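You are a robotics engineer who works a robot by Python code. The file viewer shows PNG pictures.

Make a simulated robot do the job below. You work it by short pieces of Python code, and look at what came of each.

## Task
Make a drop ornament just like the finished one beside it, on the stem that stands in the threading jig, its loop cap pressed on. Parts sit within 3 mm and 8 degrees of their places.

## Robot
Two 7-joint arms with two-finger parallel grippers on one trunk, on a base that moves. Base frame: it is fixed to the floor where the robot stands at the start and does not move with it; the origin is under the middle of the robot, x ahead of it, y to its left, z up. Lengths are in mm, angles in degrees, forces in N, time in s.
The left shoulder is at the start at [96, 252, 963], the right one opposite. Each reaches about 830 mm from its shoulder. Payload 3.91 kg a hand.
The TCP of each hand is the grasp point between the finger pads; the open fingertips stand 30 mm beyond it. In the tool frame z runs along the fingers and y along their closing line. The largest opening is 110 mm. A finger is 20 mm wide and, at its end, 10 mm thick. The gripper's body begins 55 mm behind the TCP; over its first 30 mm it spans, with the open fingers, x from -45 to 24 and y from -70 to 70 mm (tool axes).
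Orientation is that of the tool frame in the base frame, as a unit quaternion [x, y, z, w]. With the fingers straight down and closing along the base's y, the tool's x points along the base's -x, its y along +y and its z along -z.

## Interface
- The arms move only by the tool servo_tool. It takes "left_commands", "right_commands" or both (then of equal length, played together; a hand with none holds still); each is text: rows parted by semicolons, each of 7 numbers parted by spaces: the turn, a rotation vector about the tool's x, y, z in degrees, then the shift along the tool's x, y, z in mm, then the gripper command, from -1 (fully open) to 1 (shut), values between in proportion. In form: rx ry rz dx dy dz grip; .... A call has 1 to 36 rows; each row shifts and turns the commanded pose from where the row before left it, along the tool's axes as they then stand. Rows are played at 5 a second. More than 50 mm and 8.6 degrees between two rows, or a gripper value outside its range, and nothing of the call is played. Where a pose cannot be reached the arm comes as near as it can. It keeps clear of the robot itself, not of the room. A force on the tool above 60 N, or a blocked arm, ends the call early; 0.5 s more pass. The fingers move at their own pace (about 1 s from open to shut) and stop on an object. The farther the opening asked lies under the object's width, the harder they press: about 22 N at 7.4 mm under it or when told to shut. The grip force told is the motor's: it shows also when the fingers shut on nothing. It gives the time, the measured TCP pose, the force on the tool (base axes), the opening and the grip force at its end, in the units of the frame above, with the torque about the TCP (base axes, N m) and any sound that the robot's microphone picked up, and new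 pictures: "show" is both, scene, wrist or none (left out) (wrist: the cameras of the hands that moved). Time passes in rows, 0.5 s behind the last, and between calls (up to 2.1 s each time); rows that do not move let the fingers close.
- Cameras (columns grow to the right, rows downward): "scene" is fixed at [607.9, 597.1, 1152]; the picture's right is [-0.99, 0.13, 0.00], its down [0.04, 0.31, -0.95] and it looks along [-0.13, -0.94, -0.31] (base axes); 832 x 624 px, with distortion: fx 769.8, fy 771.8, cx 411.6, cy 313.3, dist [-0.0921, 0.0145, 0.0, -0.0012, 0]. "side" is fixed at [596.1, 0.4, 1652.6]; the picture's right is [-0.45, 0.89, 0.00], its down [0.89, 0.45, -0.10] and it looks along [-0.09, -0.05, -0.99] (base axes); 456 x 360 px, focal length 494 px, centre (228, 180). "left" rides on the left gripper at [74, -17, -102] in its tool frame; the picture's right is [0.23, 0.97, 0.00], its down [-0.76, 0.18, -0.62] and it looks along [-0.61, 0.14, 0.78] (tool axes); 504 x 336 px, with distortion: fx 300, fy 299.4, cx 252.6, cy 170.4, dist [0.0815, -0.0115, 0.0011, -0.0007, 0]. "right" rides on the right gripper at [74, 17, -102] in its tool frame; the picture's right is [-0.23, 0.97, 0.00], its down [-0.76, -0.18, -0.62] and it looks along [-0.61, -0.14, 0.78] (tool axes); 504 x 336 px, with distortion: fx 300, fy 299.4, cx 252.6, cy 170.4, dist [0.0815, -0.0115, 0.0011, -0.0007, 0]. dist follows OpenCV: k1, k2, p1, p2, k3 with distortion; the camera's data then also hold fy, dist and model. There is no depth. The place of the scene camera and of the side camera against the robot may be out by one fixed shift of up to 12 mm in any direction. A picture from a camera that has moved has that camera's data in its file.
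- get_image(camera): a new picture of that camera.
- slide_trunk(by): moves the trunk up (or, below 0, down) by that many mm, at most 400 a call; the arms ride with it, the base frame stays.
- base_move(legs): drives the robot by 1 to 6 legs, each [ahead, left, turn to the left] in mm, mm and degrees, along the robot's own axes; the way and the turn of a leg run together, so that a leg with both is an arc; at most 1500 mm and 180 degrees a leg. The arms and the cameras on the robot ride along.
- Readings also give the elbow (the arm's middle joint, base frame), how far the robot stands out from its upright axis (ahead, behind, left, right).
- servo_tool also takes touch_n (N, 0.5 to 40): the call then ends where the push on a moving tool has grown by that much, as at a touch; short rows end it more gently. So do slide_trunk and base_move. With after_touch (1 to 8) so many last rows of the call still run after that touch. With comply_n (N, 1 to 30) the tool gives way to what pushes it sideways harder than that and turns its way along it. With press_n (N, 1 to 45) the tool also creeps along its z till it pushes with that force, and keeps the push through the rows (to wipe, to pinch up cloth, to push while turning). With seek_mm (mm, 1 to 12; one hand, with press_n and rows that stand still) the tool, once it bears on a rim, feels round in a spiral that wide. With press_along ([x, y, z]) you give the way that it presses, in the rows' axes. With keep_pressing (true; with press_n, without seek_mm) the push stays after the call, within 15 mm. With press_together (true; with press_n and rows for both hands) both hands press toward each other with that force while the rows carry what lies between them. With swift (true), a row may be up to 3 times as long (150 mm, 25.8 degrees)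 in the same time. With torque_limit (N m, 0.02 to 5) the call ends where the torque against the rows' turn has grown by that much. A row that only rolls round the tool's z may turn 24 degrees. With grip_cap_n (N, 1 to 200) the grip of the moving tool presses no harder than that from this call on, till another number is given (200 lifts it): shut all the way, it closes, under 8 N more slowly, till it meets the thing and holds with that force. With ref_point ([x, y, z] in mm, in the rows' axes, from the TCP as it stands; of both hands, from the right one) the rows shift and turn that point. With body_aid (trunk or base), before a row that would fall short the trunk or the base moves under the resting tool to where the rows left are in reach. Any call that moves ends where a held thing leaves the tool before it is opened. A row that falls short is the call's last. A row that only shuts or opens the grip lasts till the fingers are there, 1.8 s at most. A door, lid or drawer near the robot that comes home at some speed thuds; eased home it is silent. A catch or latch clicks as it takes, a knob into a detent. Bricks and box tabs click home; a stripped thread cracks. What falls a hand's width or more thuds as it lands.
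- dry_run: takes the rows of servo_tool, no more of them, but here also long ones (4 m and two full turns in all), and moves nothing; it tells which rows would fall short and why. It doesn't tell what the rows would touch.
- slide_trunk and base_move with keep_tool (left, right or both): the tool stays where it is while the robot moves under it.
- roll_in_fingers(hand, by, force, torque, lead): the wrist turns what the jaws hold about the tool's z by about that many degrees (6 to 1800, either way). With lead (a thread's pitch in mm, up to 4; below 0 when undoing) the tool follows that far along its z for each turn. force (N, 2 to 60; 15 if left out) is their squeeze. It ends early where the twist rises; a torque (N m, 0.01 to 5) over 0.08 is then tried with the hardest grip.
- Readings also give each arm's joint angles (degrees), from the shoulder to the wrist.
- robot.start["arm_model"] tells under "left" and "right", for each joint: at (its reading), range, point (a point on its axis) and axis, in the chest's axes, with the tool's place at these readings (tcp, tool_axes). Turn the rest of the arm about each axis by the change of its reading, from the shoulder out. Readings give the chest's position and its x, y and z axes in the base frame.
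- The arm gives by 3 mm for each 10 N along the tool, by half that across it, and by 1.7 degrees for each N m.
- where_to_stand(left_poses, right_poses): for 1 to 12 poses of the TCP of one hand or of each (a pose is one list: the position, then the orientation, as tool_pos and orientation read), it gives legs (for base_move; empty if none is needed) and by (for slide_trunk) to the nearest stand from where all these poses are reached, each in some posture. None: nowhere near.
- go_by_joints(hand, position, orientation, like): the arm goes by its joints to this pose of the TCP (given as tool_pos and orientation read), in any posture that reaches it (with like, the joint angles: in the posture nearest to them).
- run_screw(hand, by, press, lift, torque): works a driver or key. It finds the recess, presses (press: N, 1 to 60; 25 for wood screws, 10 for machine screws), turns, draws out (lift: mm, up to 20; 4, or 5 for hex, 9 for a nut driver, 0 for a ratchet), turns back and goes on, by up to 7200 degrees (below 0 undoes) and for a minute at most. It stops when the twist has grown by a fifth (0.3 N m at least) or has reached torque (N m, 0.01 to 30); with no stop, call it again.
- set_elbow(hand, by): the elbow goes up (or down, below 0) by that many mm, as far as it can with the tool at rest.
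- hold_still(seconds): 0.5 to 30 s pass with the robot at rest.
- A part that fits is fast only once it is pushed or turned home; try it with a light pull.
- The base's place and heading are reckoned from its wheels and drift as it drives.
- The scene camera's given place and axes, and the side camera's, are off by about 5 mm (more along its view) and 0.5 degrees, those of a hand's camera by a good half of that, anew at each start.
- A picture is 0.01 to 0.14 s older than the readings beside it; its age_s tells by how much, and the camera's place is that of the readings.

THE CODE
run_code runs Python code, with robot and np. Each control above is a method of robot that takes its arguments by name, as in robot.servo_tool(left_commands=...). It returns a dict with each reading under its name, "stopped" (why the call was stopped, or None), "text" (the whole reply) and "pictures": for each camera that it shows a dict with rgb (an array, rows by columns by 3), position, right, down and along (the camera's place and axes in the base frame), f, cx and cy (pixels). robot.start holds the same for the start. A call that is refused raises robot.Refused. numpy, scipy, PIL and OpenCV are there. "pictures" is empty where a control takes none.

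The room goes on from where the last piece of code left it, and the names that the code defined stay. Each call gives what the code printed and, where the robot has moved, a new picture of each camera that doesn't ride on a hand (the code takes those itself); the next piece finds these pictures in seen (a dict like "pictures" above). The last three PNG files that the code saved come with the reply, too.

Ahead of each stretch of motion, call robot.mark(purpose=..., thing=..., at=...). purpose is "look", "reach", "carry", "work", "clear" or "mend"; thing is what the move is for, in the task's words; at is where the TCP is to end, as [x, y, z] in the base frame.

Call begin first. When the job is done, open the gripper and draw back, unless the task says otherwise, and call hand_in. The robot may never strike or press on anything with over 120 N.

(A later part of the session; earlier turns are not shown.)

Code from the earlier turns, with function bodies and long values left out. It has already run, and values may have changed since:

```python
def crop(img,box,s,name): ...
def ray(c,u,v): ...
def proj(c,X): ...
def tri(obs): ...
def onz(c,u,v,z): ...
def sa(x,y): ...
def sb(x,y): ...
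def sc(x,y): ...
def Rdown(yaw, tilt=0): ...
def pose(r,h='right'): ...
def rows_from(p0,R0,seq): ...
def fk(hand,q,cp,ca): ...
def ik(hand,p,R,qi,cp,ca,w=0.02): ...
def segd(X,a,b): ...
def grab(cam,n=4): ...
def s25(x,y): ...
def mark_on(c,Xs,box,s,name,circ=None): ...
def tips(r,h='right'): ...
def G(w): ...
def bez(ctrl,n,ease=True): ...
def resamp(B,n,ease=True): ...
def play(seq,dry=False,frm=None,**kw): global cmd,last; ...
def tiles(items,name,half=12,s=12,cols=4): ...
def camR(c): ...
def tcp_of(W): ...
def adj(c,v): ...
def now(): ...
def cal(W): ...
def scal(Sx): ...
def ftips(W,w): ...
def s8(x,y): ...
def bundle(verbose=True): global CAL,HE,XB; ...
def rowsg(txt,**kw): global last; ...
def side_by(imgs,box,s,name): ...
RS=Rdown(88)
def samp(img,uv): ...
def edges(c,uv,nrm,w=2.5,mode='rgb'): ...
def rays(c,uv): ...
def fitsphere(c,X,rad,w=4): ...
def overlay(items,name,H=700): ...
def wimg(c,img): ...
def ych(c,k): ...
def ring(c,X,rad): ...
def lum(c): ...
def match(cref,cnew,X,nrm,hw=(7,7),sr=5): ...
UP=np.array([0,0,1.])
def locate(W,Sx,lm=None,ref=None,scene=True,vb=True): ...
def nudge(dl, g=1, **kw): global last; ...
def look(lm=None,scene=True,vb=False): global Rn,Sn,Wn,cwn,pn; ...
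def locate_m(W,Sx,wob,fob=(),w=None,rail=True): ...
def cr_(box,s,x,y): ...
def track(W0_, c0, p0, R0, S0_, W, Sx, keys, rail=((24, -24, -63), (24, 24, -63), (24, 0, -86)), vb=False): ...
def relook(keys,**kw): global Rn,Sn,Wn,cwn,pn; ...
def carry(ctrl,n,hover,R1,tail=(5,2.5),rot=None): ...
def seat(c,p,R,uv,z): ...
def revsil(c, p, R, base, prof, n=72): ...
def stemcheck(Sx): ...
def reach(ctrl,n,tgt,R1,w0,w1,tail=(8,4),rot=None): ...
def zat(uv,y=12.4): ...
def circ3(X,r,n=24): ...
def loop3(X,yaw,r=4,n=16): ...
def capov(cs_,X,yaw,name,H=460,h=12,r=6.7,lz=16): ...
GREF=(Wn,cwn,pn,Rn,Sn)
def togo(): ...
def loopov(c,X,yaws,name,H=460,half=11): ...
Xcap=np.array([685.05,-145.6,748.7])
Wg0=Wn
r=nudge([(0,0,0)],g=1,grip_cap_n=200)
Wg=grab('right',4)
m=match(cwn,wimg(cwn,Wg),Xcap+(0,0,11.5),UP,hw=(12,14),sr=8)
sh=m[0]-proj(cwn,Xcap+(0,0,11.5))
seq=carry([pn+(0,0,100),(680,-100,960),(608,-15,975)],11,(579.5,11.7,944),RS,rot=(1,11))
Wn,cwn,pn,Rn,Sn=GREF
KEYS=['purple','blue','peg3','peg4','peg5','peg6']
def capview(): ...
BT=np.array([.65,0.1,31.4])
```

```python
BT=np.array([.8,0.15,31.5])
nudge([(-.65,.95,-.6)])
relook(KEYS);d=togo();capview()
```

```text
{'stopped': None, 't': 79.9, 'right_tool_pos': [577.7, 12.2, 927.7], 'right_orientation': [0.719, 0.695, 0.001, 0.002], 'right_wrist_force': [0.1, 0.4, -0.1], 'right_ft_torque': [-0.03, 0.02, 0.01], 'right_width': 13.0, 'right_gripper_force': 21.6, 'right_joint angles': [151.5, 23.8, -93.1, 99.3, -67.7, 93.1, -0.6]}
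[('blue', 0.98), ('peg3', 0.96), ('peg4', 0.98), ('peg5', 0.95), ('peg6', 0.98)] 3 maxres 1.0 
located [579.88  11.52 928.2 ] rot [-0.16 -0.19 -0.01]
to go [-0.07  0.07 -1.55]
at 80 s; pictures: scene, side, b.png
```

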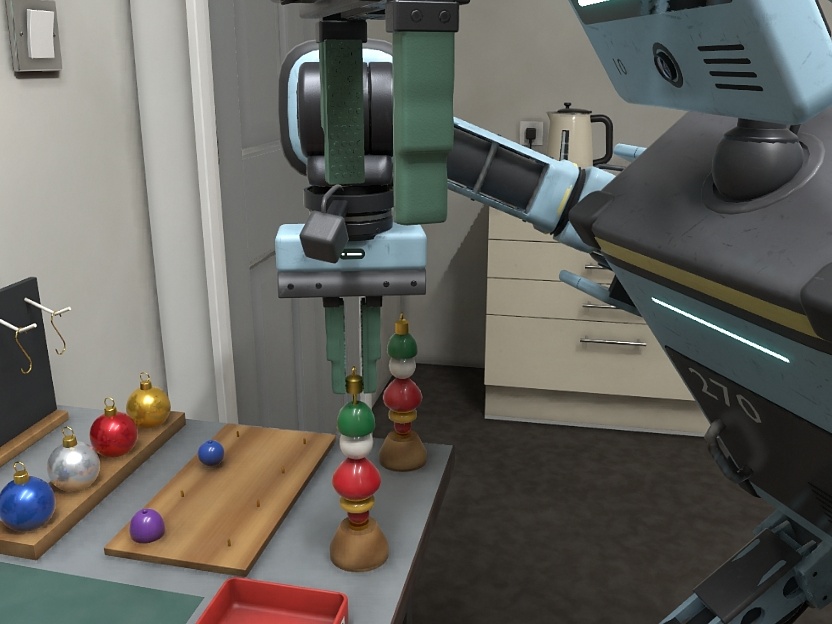

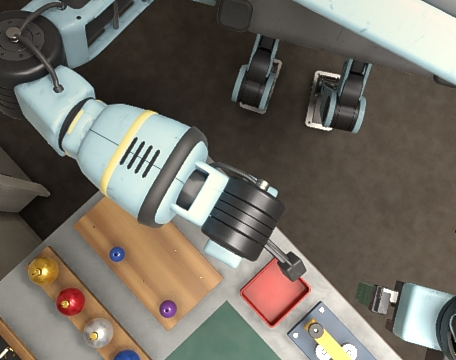

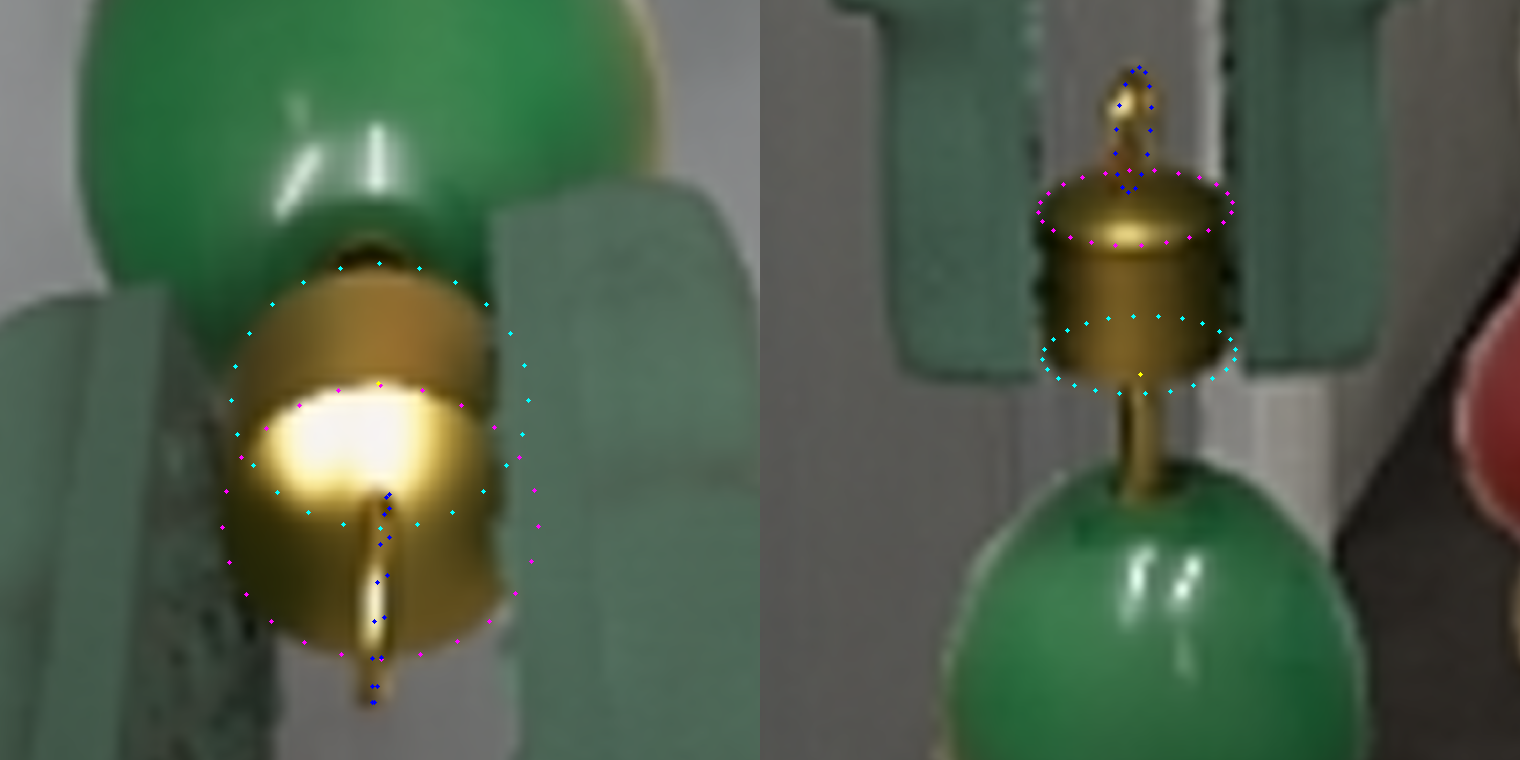

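```python
robot.mark(purpose='work',thing='loop cap',at=[580,11.5,918])
r=nudge([(0,0,-1.5)]*8,touch_n=5)
print(r['text'][-400:])
relook(KEYS);d=togo();capview()
```

```text
{'stopped': "stopped in row 8 (right hand): the force on the tool changed by as much as was asked; the commanded pose now lies on the row's line, as far along as the tool got", 't': 82.1, 'right_tool_pos': [578.5, 9.6, 918.9], 'right_orientation': [0.719, 0.695, 0.001, 0.002], 'right_wrist_force': [0.1, -0.2, 0.6], 'right_ft_torque': [0.02, -0.03, 0.0], 'right_width': 13.0, 'right_gripper_force': 22.2, 'right_joint angles': [150.7, 24.1, -93.4, 100.2, -68.5, 92.4, -0.3], 'stopped in row 8 (right hand)': "the force on the tool changed by as much as was asked; the commanded pose now lies on the row's line, as far along as the tool got"}
eft (down, up): [-222.0, 292.0]
robot x, y, heading: [86.1, -21.6, 12.1]
stands out: [584.0, 323.0, 410.0, 421.0]
chest position: [162.6, -6.6, 976.4]
chest axes: [[0.774, 0.164, -0.6116], [-0.2073, 0.9783, 0.0], [0.5983, 0.1268, 0.7911]]
stopped in row 8 (right hand): the force on the tool changed by as much as was asked; the commanded pose now lies on the row's line, as far along as the tool got
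[('blue', 0.97), ('peg3', 0.94), ('peg4', 0.98), ('peg5', 0.95), ('peg6', 0.99)] 3 maxres 1.7 
located [579.39  10.85 920.19] rot [-0.19 -0.26  0.01]
to go [0.38 0.76 6.46]
at 82 s; pictures: scene, side, b.png
```

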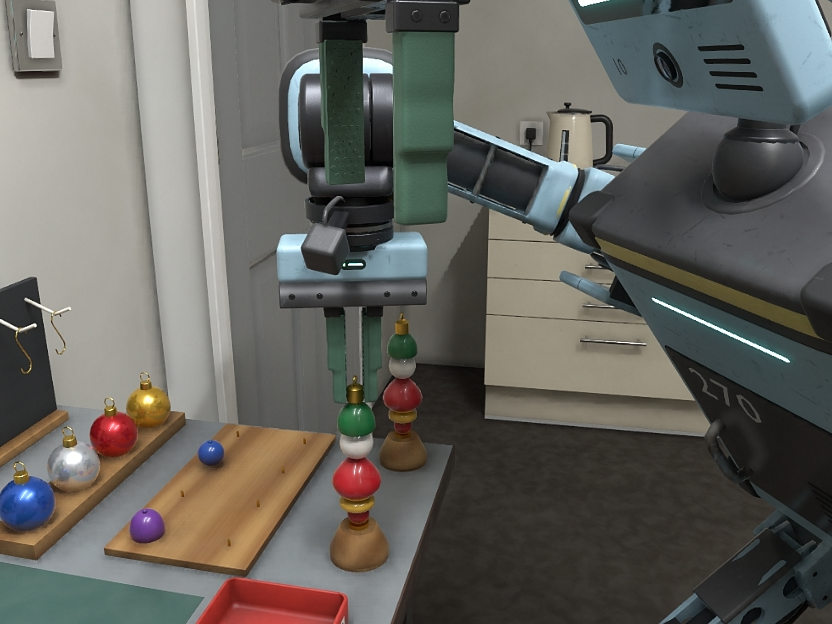

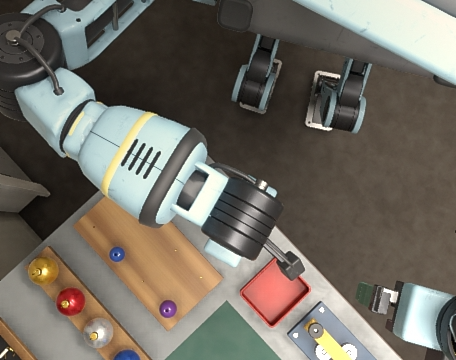

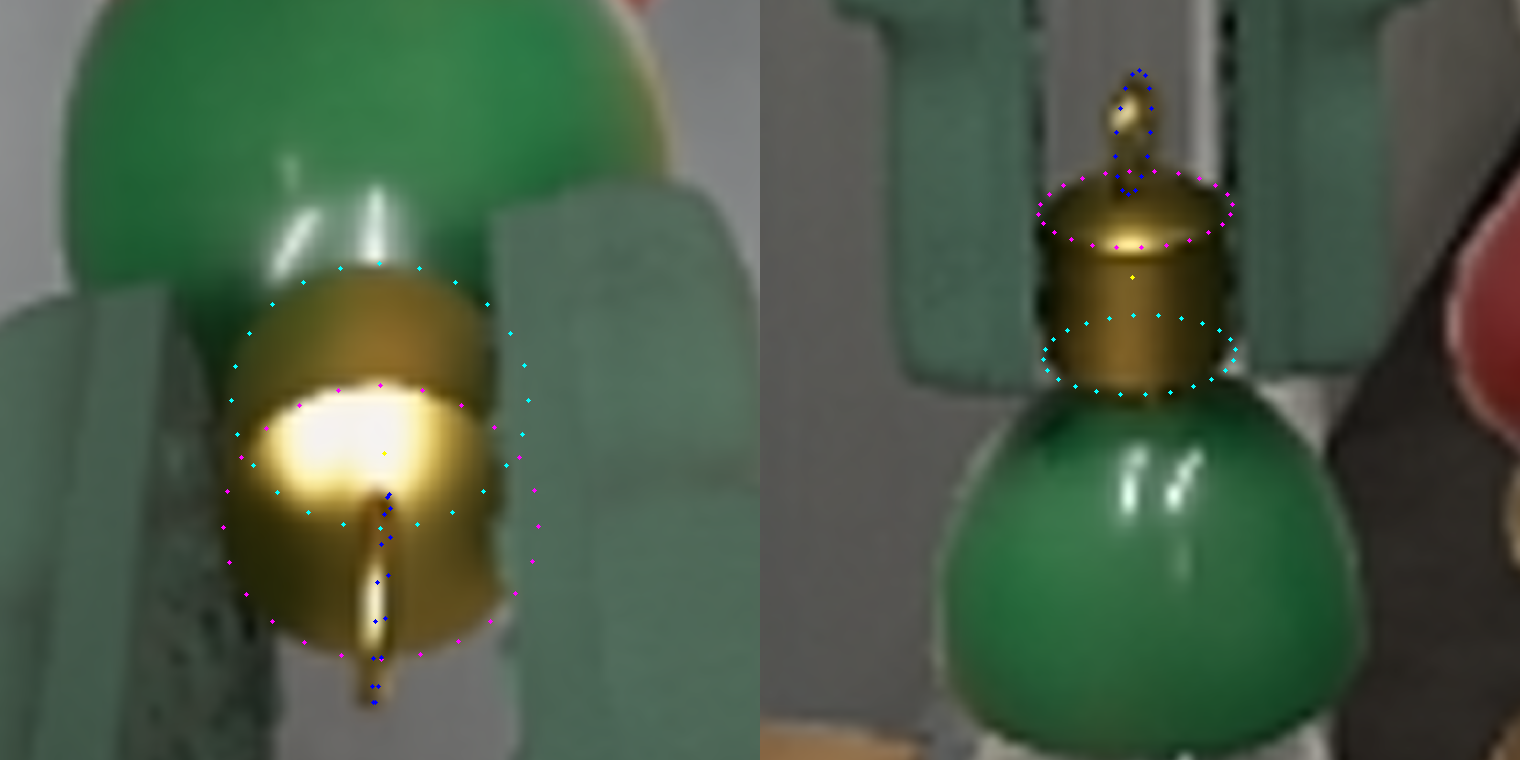

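```python
Wb=Wn;Sb=Sn
r=nudge([(0,0,0)]*6,press_n=20)
print(r['text'][-500:])
relook(KEYS);d=togo();capview()
side_by([Sb,Sn],(320,365,395,545),6,'a.png')
```

```text
{'stopped': None, 't': 83.6, 'right_tool_pos': [577.4, 11.3, 915.6], 'right_orientation': [0.718, 0.696, 0.006, 0.0], 'right_wrist_force': [0.2, 0.8, 19.6], 'right_mean force': [0.33, 0.23, 13.38], 'right_ft_torque': [0.01, 0.01, 0.0], 'right_width': 13.0, 'right_gripper_force': 22.0, 'right_joint angles': [150.1, 24.4, -93.4, 100.7, -69.3, 91.7, 0.0], 'heard': 'snap'}
[0.01, 0.01, 0.0]
right_width: 13.0
right_gripper_force: 22.0
right_joint angles: [150.1, 24.4, -93.4, 100.7, -69.3, 91.7, 0.0]
right_elbow: [538.8, -295.4, 1082.9]
right joints allow a turn about the tool's z of: [180.0, -170.0]
trunk travel left (down, up): [-222.0, 292.0]
robot x, y, heading: [86.1, -21.6, 12.1]
stands out: [582.0, 324.0, 410.0, 422.0]
chest position: [161.0, -5.4, 976.1]
chest axes: [[0.7747, 0.1641, -0.6107], [-0.2073, 0.9783, -0.0002], [0.5974, 0.1267, 0.7919]]
heard: snap
[('blue', 0.98), ('peg3', 0.91), ('peg4', 0.99), ('peg5', 0.96), ('peg6', 0.97)] 3 maxres 1.2 
located [578.78  11.13 915.77] rot [ 0.33 -0.72 -0.05]
to go [ 0.73  0.2  10.87]
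at 84 s; pictures: scene, side, b.png, a.png
```

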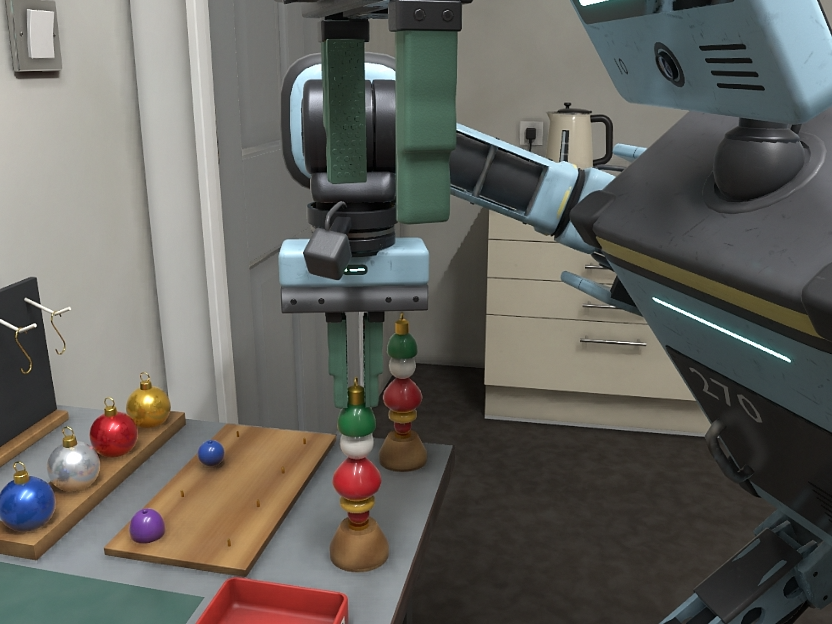

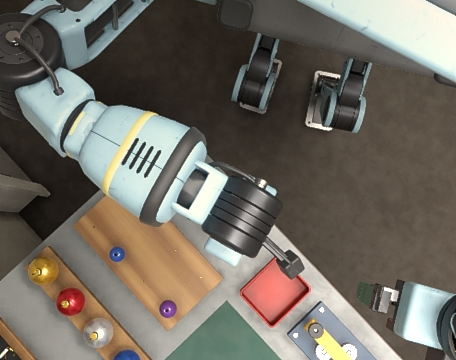

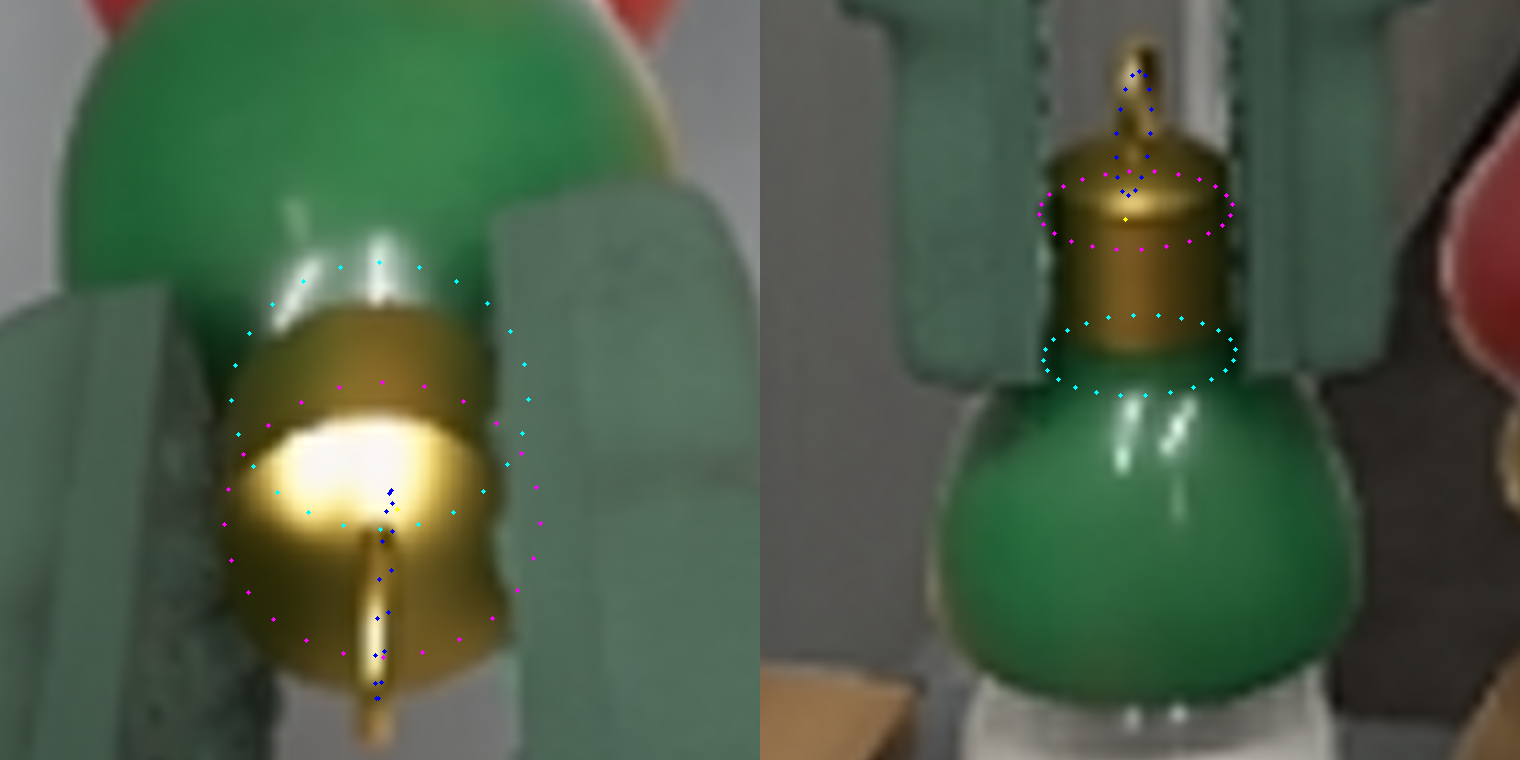

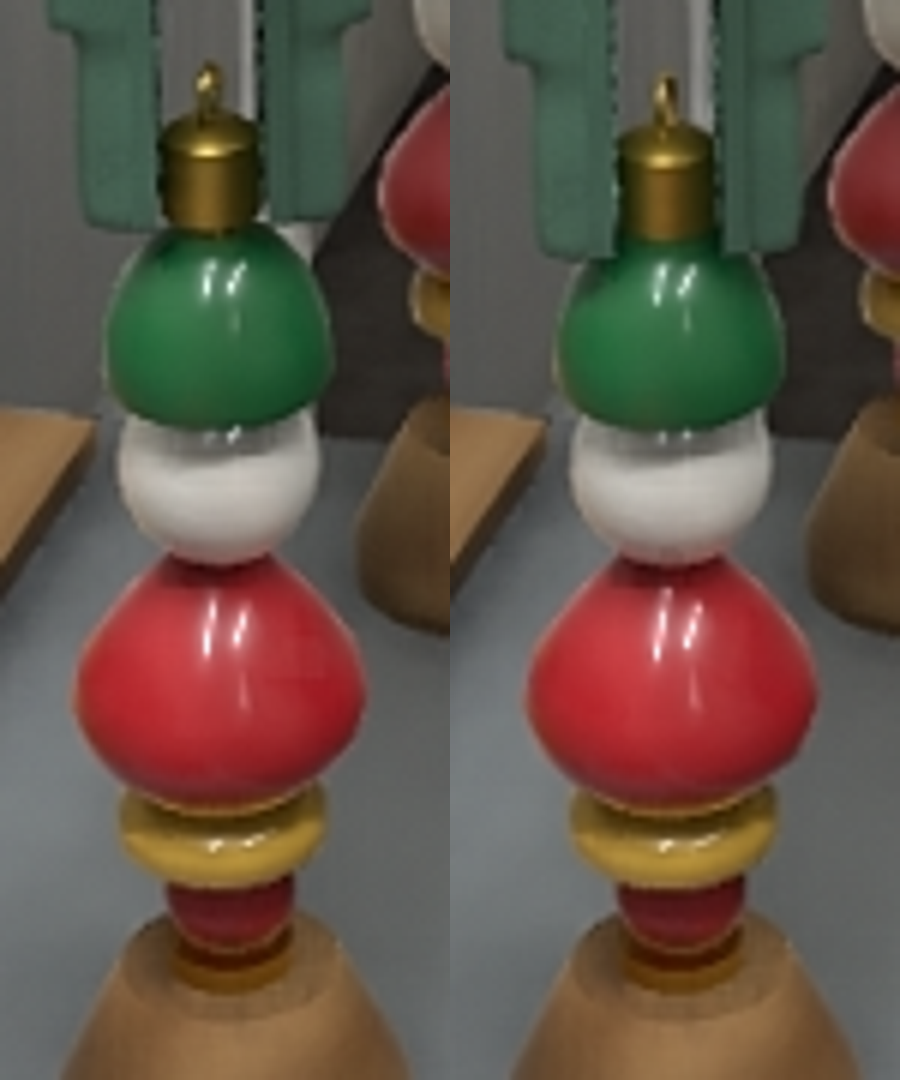

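```python
Sh=Sn;ph=pn.copy()
r=robot.hold_still(seconds=0.5);last=r
Fz=r.get('right_mean force',r['right_wrist_force'])[2];print(Fz,r['right_tool_pos'])
up=min(3+0.3*max(Fz,0),6)
r=nudge([(0,0,up/3)]*3+[(0,0,0)]*2)
relook(KEYS);print(pn-ph)
side_by([Sh,Sn],(320,365,395,545),6,'a.png')
```

```text
20.12 [577.4, 11.3, 915.5]
{'stopped': None, 't': 85.1, 'right_tool_pos': [577.0, 11.5, 915.6], 'right_orientation': [0.719, 0.695, 0.003, 0.002], 'right_wrist_force': [0.5, 0.5, 8.7], 'right_mean force': [0.81, -0.06, 7.77], 'right_ft_torque': [0.03, -0.11, -0.02], 'right_width': 13.0, 'right_gripper_force': 21.9, 'right_joint angles': [150.1, 24.2, -93.3, 100.7, -69.3, 91.9, 0.2]}
[('blue', 0.98), ('peg3', 0.94), ('peg4', 0.94), ('peg5', 0.97), ('peg6', 0.97)] 3 maxres 1.0 
located [578.82  11.11 915.79] rot [ 0.1  -0.5  -0.03]
[ 0.04 -0.01  0.02]
at 85 s; pictures: scene, side, a.png
```

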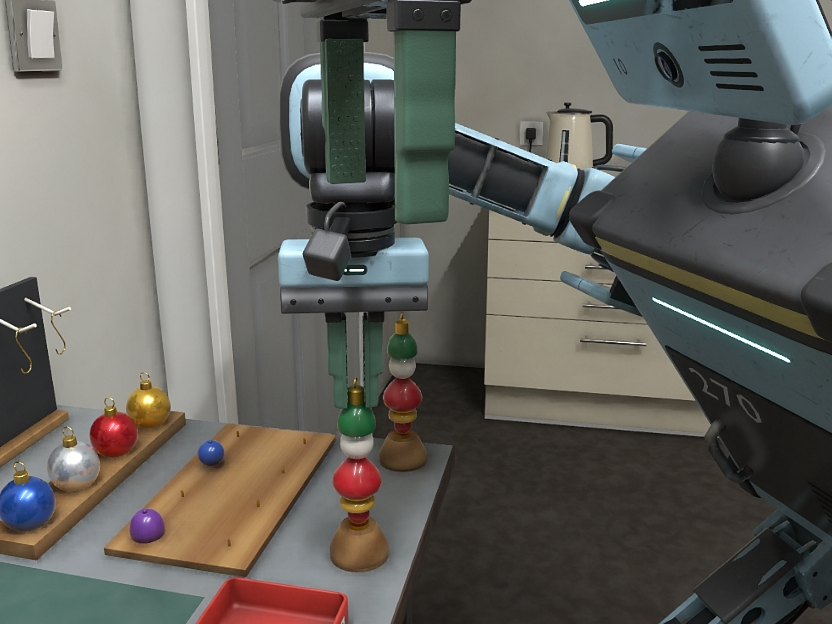

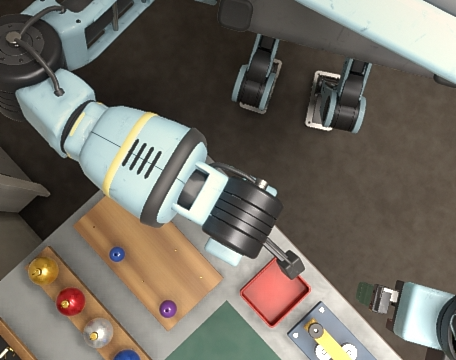

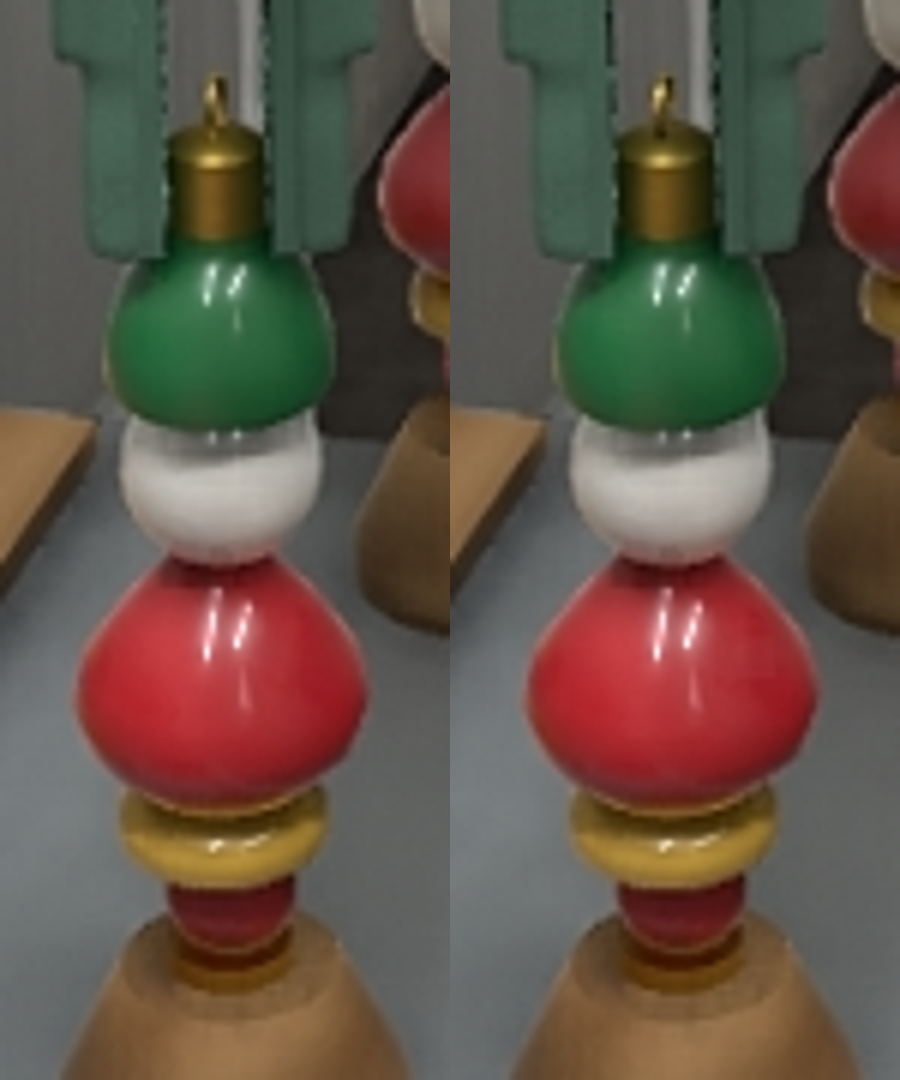

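```python
r=nudge([(0,0,2.2)]*3+[(0,0,0)]*2)
relook(KEYS);print(pn-ph);togo()
for nm,z in[('cap',896),('green',872),('onion',812),('foot',776)]:
    X=np.array([580,12,z]);m=match(scal(Sh),scal(Sn),X,np.array([0,1.,0]),hw=(7,9),sr=7);print(nm,m and (m[0]-proj(CAL['S'],X),m[1]))
side_by([Sh,Sn],(320,365,395,545),6,'a.png')
```

```text
{'stopped': None, 't': 86.2, 'right_tool_pos': [577.3, 10.0, 916.4], 'right_orientation': [0.719, 0.695, 0.001, 0.002], 'right_wrist_force': [0.7, -0.6, 0.2], 'right_mean force': [0.03, -0.01, 0.23], 'right_ft_torque': [0.0, 0.03, 0.0], 'right_width': 13.0, 'right_gripper_force': 21.8, 'right_joint angles': [150.3, 24.1, -93.1, 100.4, -68.9, 92.5, 0.0], 'heard': 'pop'}
[('blue', 0.97), ('peg3', 0.95), ('peg4', 0.93), ('peg5', 0.98), ('peg6', 0.99)] 3 maxres 0.5 
located [578.9   11.02 917.97] rot [-0.2  -0.28 -0.02]
[ 0.12 -0.11  2.21]
to go [0.86 0.6  8.67]
cap (array([-0.05, -2.64]), 0.8913896679878235)
green (array([ 0. , -0.2]), 0.9939535856246948)
onion (array([ 0.01, -0.16]), 0.9967162609100342)
foot (array([ 0.19, -0.16]), 0.9845654964447021)
at 86 s; pictures: scene, side, a.png
```

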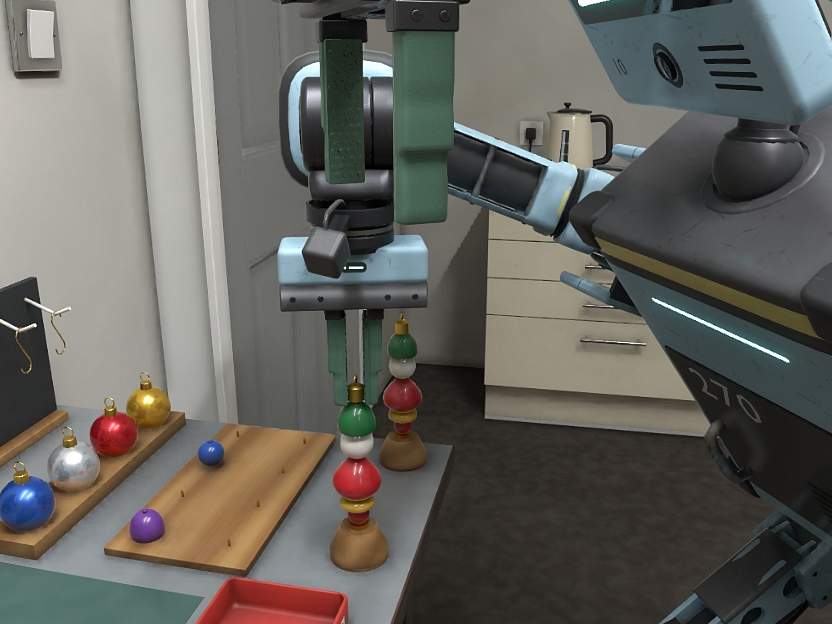

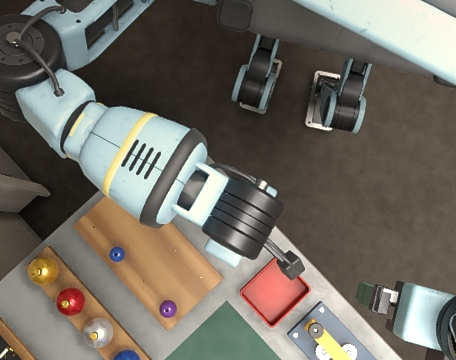

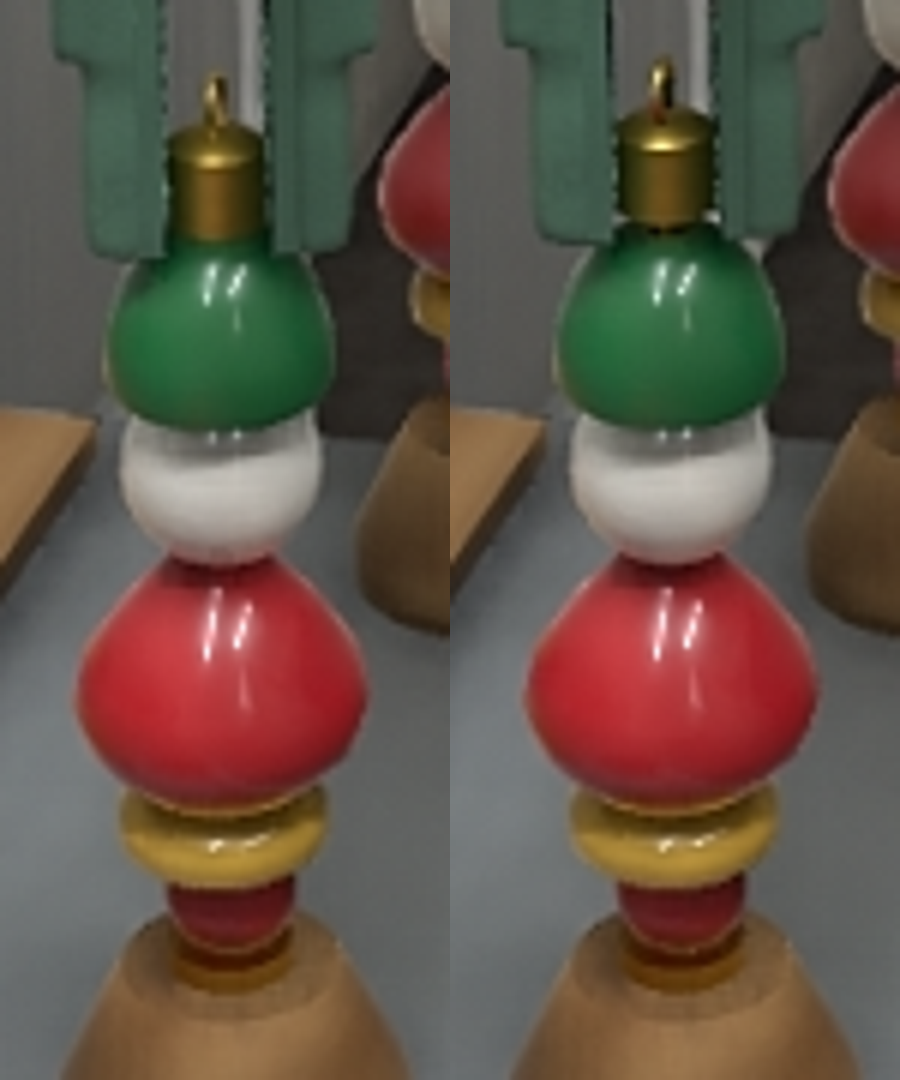

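```python
robot.mark(purpose='mend',thing='loop cap',at=[580,12,921])
Sq=Sn
nudge([(0,0,0),(.8,.9,2.5)],g=G(22))
relook(KEYS);print(pn-ph)
for nm,z in[('cap',896),('green',872),('foot',776)]:
    X=np.array([580,12,z]);m=match(scal(Sh),scal(Sn),X,np.array([0,1.,0]),hw=(6,9),sr=7);print(nm,m and (m[0]-proj(CAL['S'],X),m[1]))
side_by([Sh,Sq,Sn],(330,370,382,440),9,'a.png');capview()
```

```text
{'stopped': None, 't': 87.2, 'right_tool_pos': [578.9, 12.0, 919.4], 'right_orientation': [0.719, 0.695, 0.001, 0.002], 'right_wrist_force': [-0.3, 0.2, 0.4], 'right_ft_torque': [0.0, -0.03, 0.0], 'right_width': 22.1, 'right_gripper_force': 0.1, 'right_joint angles': [150.4, 23.9, -93.0, 99.8, -68.7, 92.8, -0.3]}
[('blue', 0.98), ('peg3', 0.95), ('peg4', 0.97), ('peg5', 0.98), ('peg6', 0.99)] 3 maxres 0.7 
located [580.02  11.66 920.24] rot [-0.16 -0.33 -0.01]
[1.24 0.53 4.47]
cap (array([-1.33, -1.33]), 0.7997533679008484)
green (array([-0.21, -0.66]), 0.9389767646789551)
foot (array([-0.16, -0.07]), 0.9910888075828552)
at 87 s; pictures: scene, side, a.png, b.png
```

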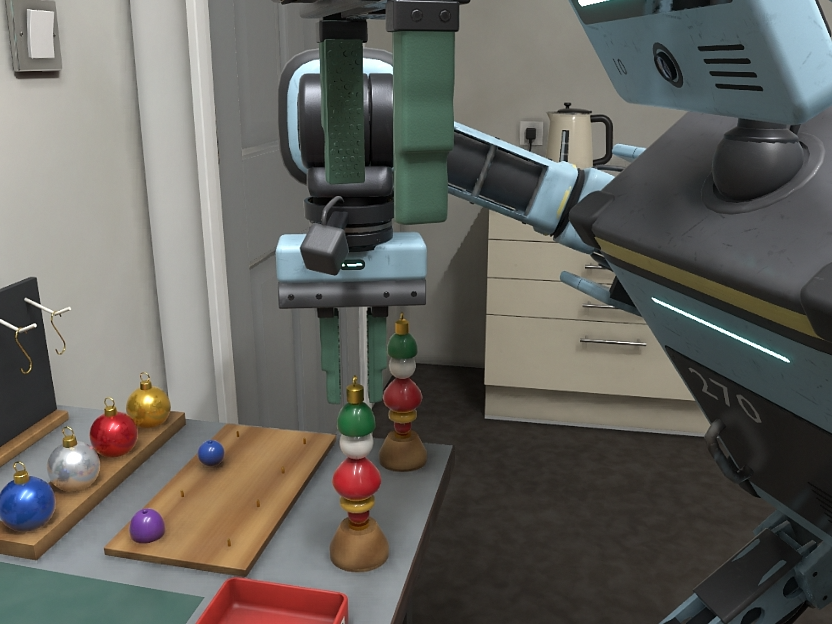

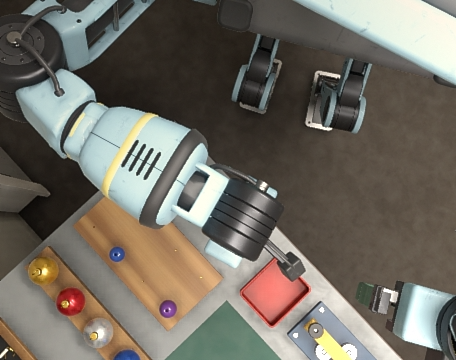

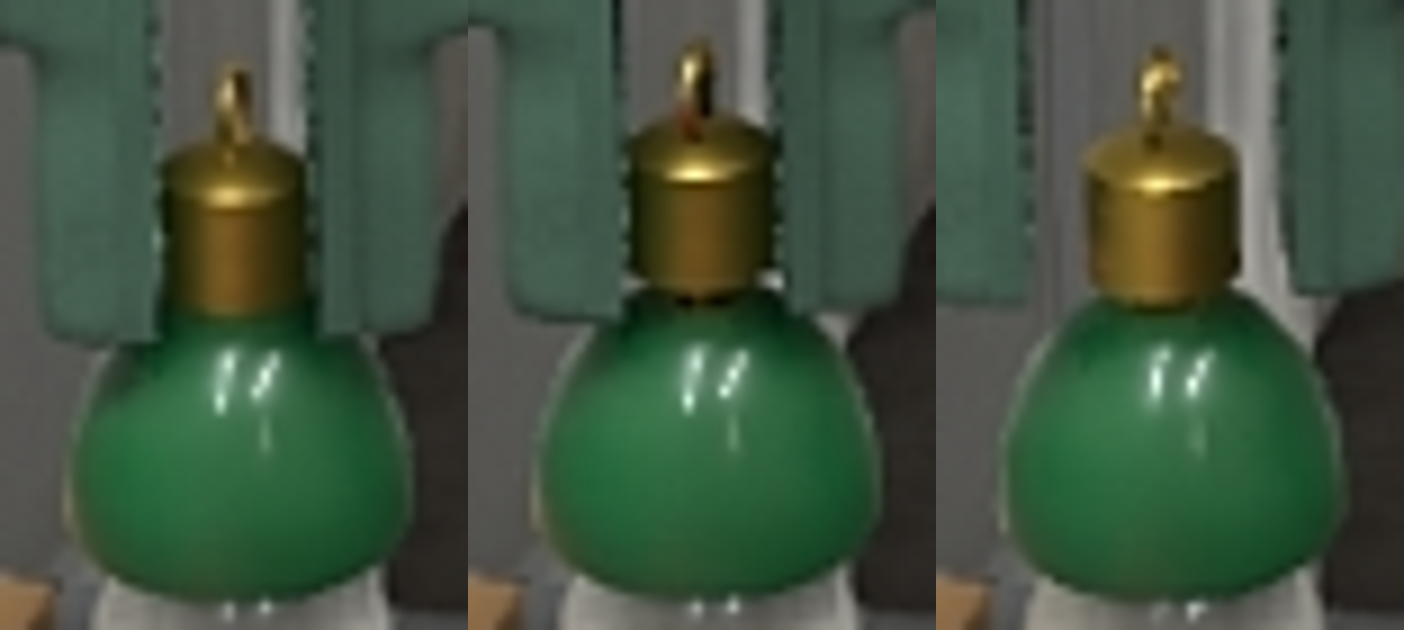

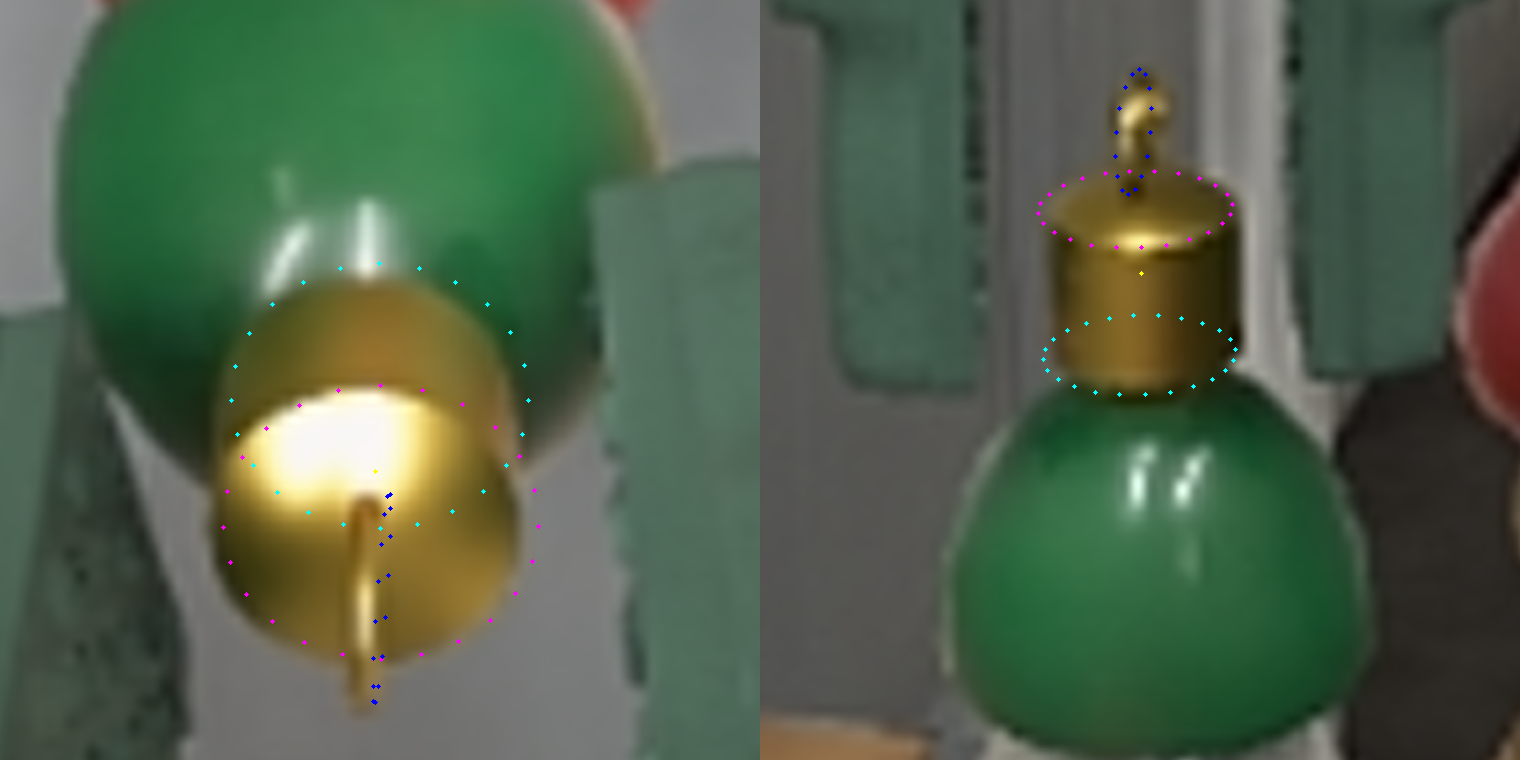

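```python
R=pose(last)[1]
r=rowsg('0 0 0 %.3f %.3f %.3f %.3f; 0 0 0 0 0 0 %.3f; 0 0 0 0 0 0 1'%(*R.inv().apply([-.35,0,1.9]),G(22),G(22)))
relook(KEYS);pgz=pn.copy()
BT=np.array([.3,0.15,pn[2]-888.75]);print(BT)
if 12<r['right_width']<14.5:
    r=nudge([(0,0,4),(0,0,7),(0,0,5)])
    relook(KEYS);togo();stemcheck(Sn)
capview()
```

```text
{'stopped': None, 't': 88.1, 'right_tool_pos': [579.5, 10.6, 922.3], 'right_orientation': [0.719, 0.695, 0.002, 0.003], 'right_wrist_force': [0.4, -1.3, 0.4], 'right_mean force': [-0.29, -0.01, 0.04], 'right_ft_torque': [0.0, 0.04, 0.02], 'right_width': 13.1, 'right_gripper_force': 21.8, 'right_joint angles': [150.6, 24.0, -92.8, 99.9, -68.6, 93.0, -0.3], 'right_elbow': [538.0, -292.2, 1085.8], "right joints allow a turn about the tool's z of": [180.0, -170.0], 'robot x, y, heading': [86.1, -21.6, 12.1], 'chest position': [161.9, -5.0, 976.8]}
[('blue', 0.95), ('peg3', 0.94), ('peg4', 0.97), ('peg5', 0.94), ('peg6', 0.99)] 3 maxres 0.8 
located [579.85  10.76 922.94] rot [-0.11 -0.32  0.02]
[ 0.3   0.15 34.19]
{'stopped': None, 't': 89.1, 'right_tool_pos': [578.8, 11.0, 937.9], 'right_orientation': [0.719, 0.695, 0.001, 0.002], 'right_wrist_force': [0.6, -0.1, -0.1], 'right_ft_torque': [0.0, -0.01, 0.0], 'right_width': 13.1, 'right_gripper_force': 22.2, 'right_joint angles': [151.7, 23.6, -91.8, 98.4, -67.4, 94.6, -0.8]}
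[('blue', 0.97), ('peg3', 0.97), ('peg4', 0.98), ('peg5', 0.94), ('peg6', 0.99)] 3 maxres 1.1 
located [579.93  11.53 938.19] rot [-0.12 -0.3   0.  ]
to go [-0.18  0.55 -8.85]
stem tip shift px [-0.37  0.21] 0.8563740253448486
at 89 s; pictures: scene, side, b.png
```

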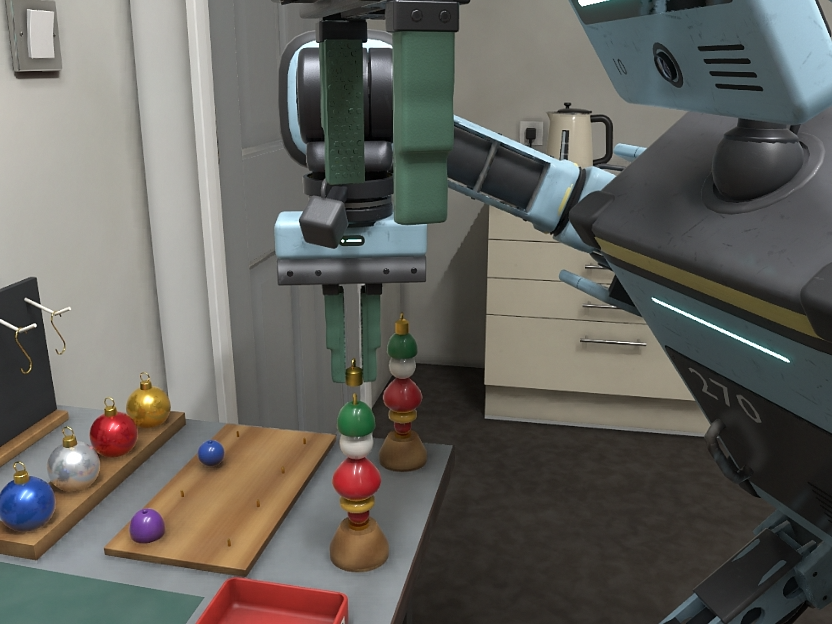

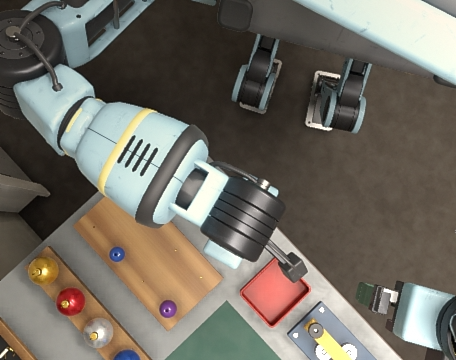

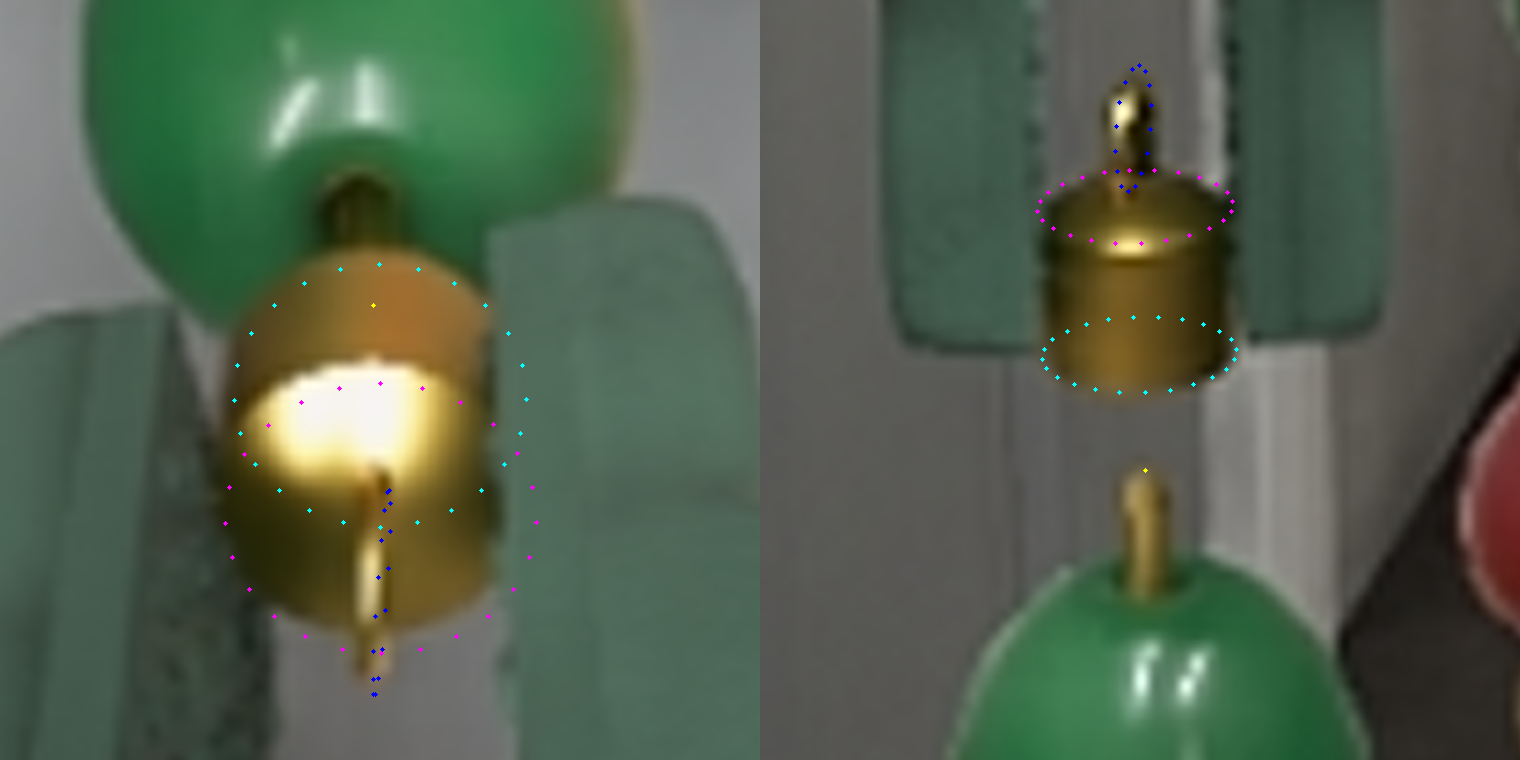

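```python
BT=np.array([1.35,0.1,34.3]);togo()
robot.mark(purpose='work',thing='loop cap',at=[580,11,921])
r=nudge([(0,-.3,-3.5),(0,0,-3.5),(0,0,-2),(0,0,-2),(0,0,-2),(0,0,-1.8)],touch_n=5)
relook(KEYS);d=togo();capview()
```

```text
to go [-0.16 -0.5  -8.75]
{'stopped': None, 't': 90.6, 'right_tool_pos': [577.8, 9.9, 923.2], 'right_orientation': [0.719, 0.695, 0.002, 0.003], 'right_wrist_force': [0.6, -0.4, 0.2], 'right_ft_torque': [-0.01, 0.0, 0.0], 'right_width': 13.1, 'right_gripper_force': 21.8, 'right_joint angles': [150.5, 24.0, -92.4, 99.6, -68.6, 93.4, -0.4]}
[('blue', 0.96), ('peg3', 0.97), ('peg4', 0.94), ('peg5', 0.95), ('peg6', 0.98)] 3 maxres 2.0 
located [580.17  11.06 925.11] rot [-0.09 -0.3   0.04]
to go [-0.41 -0.04  4.34]
at 91 s; pictures: scene, side, b.png
```

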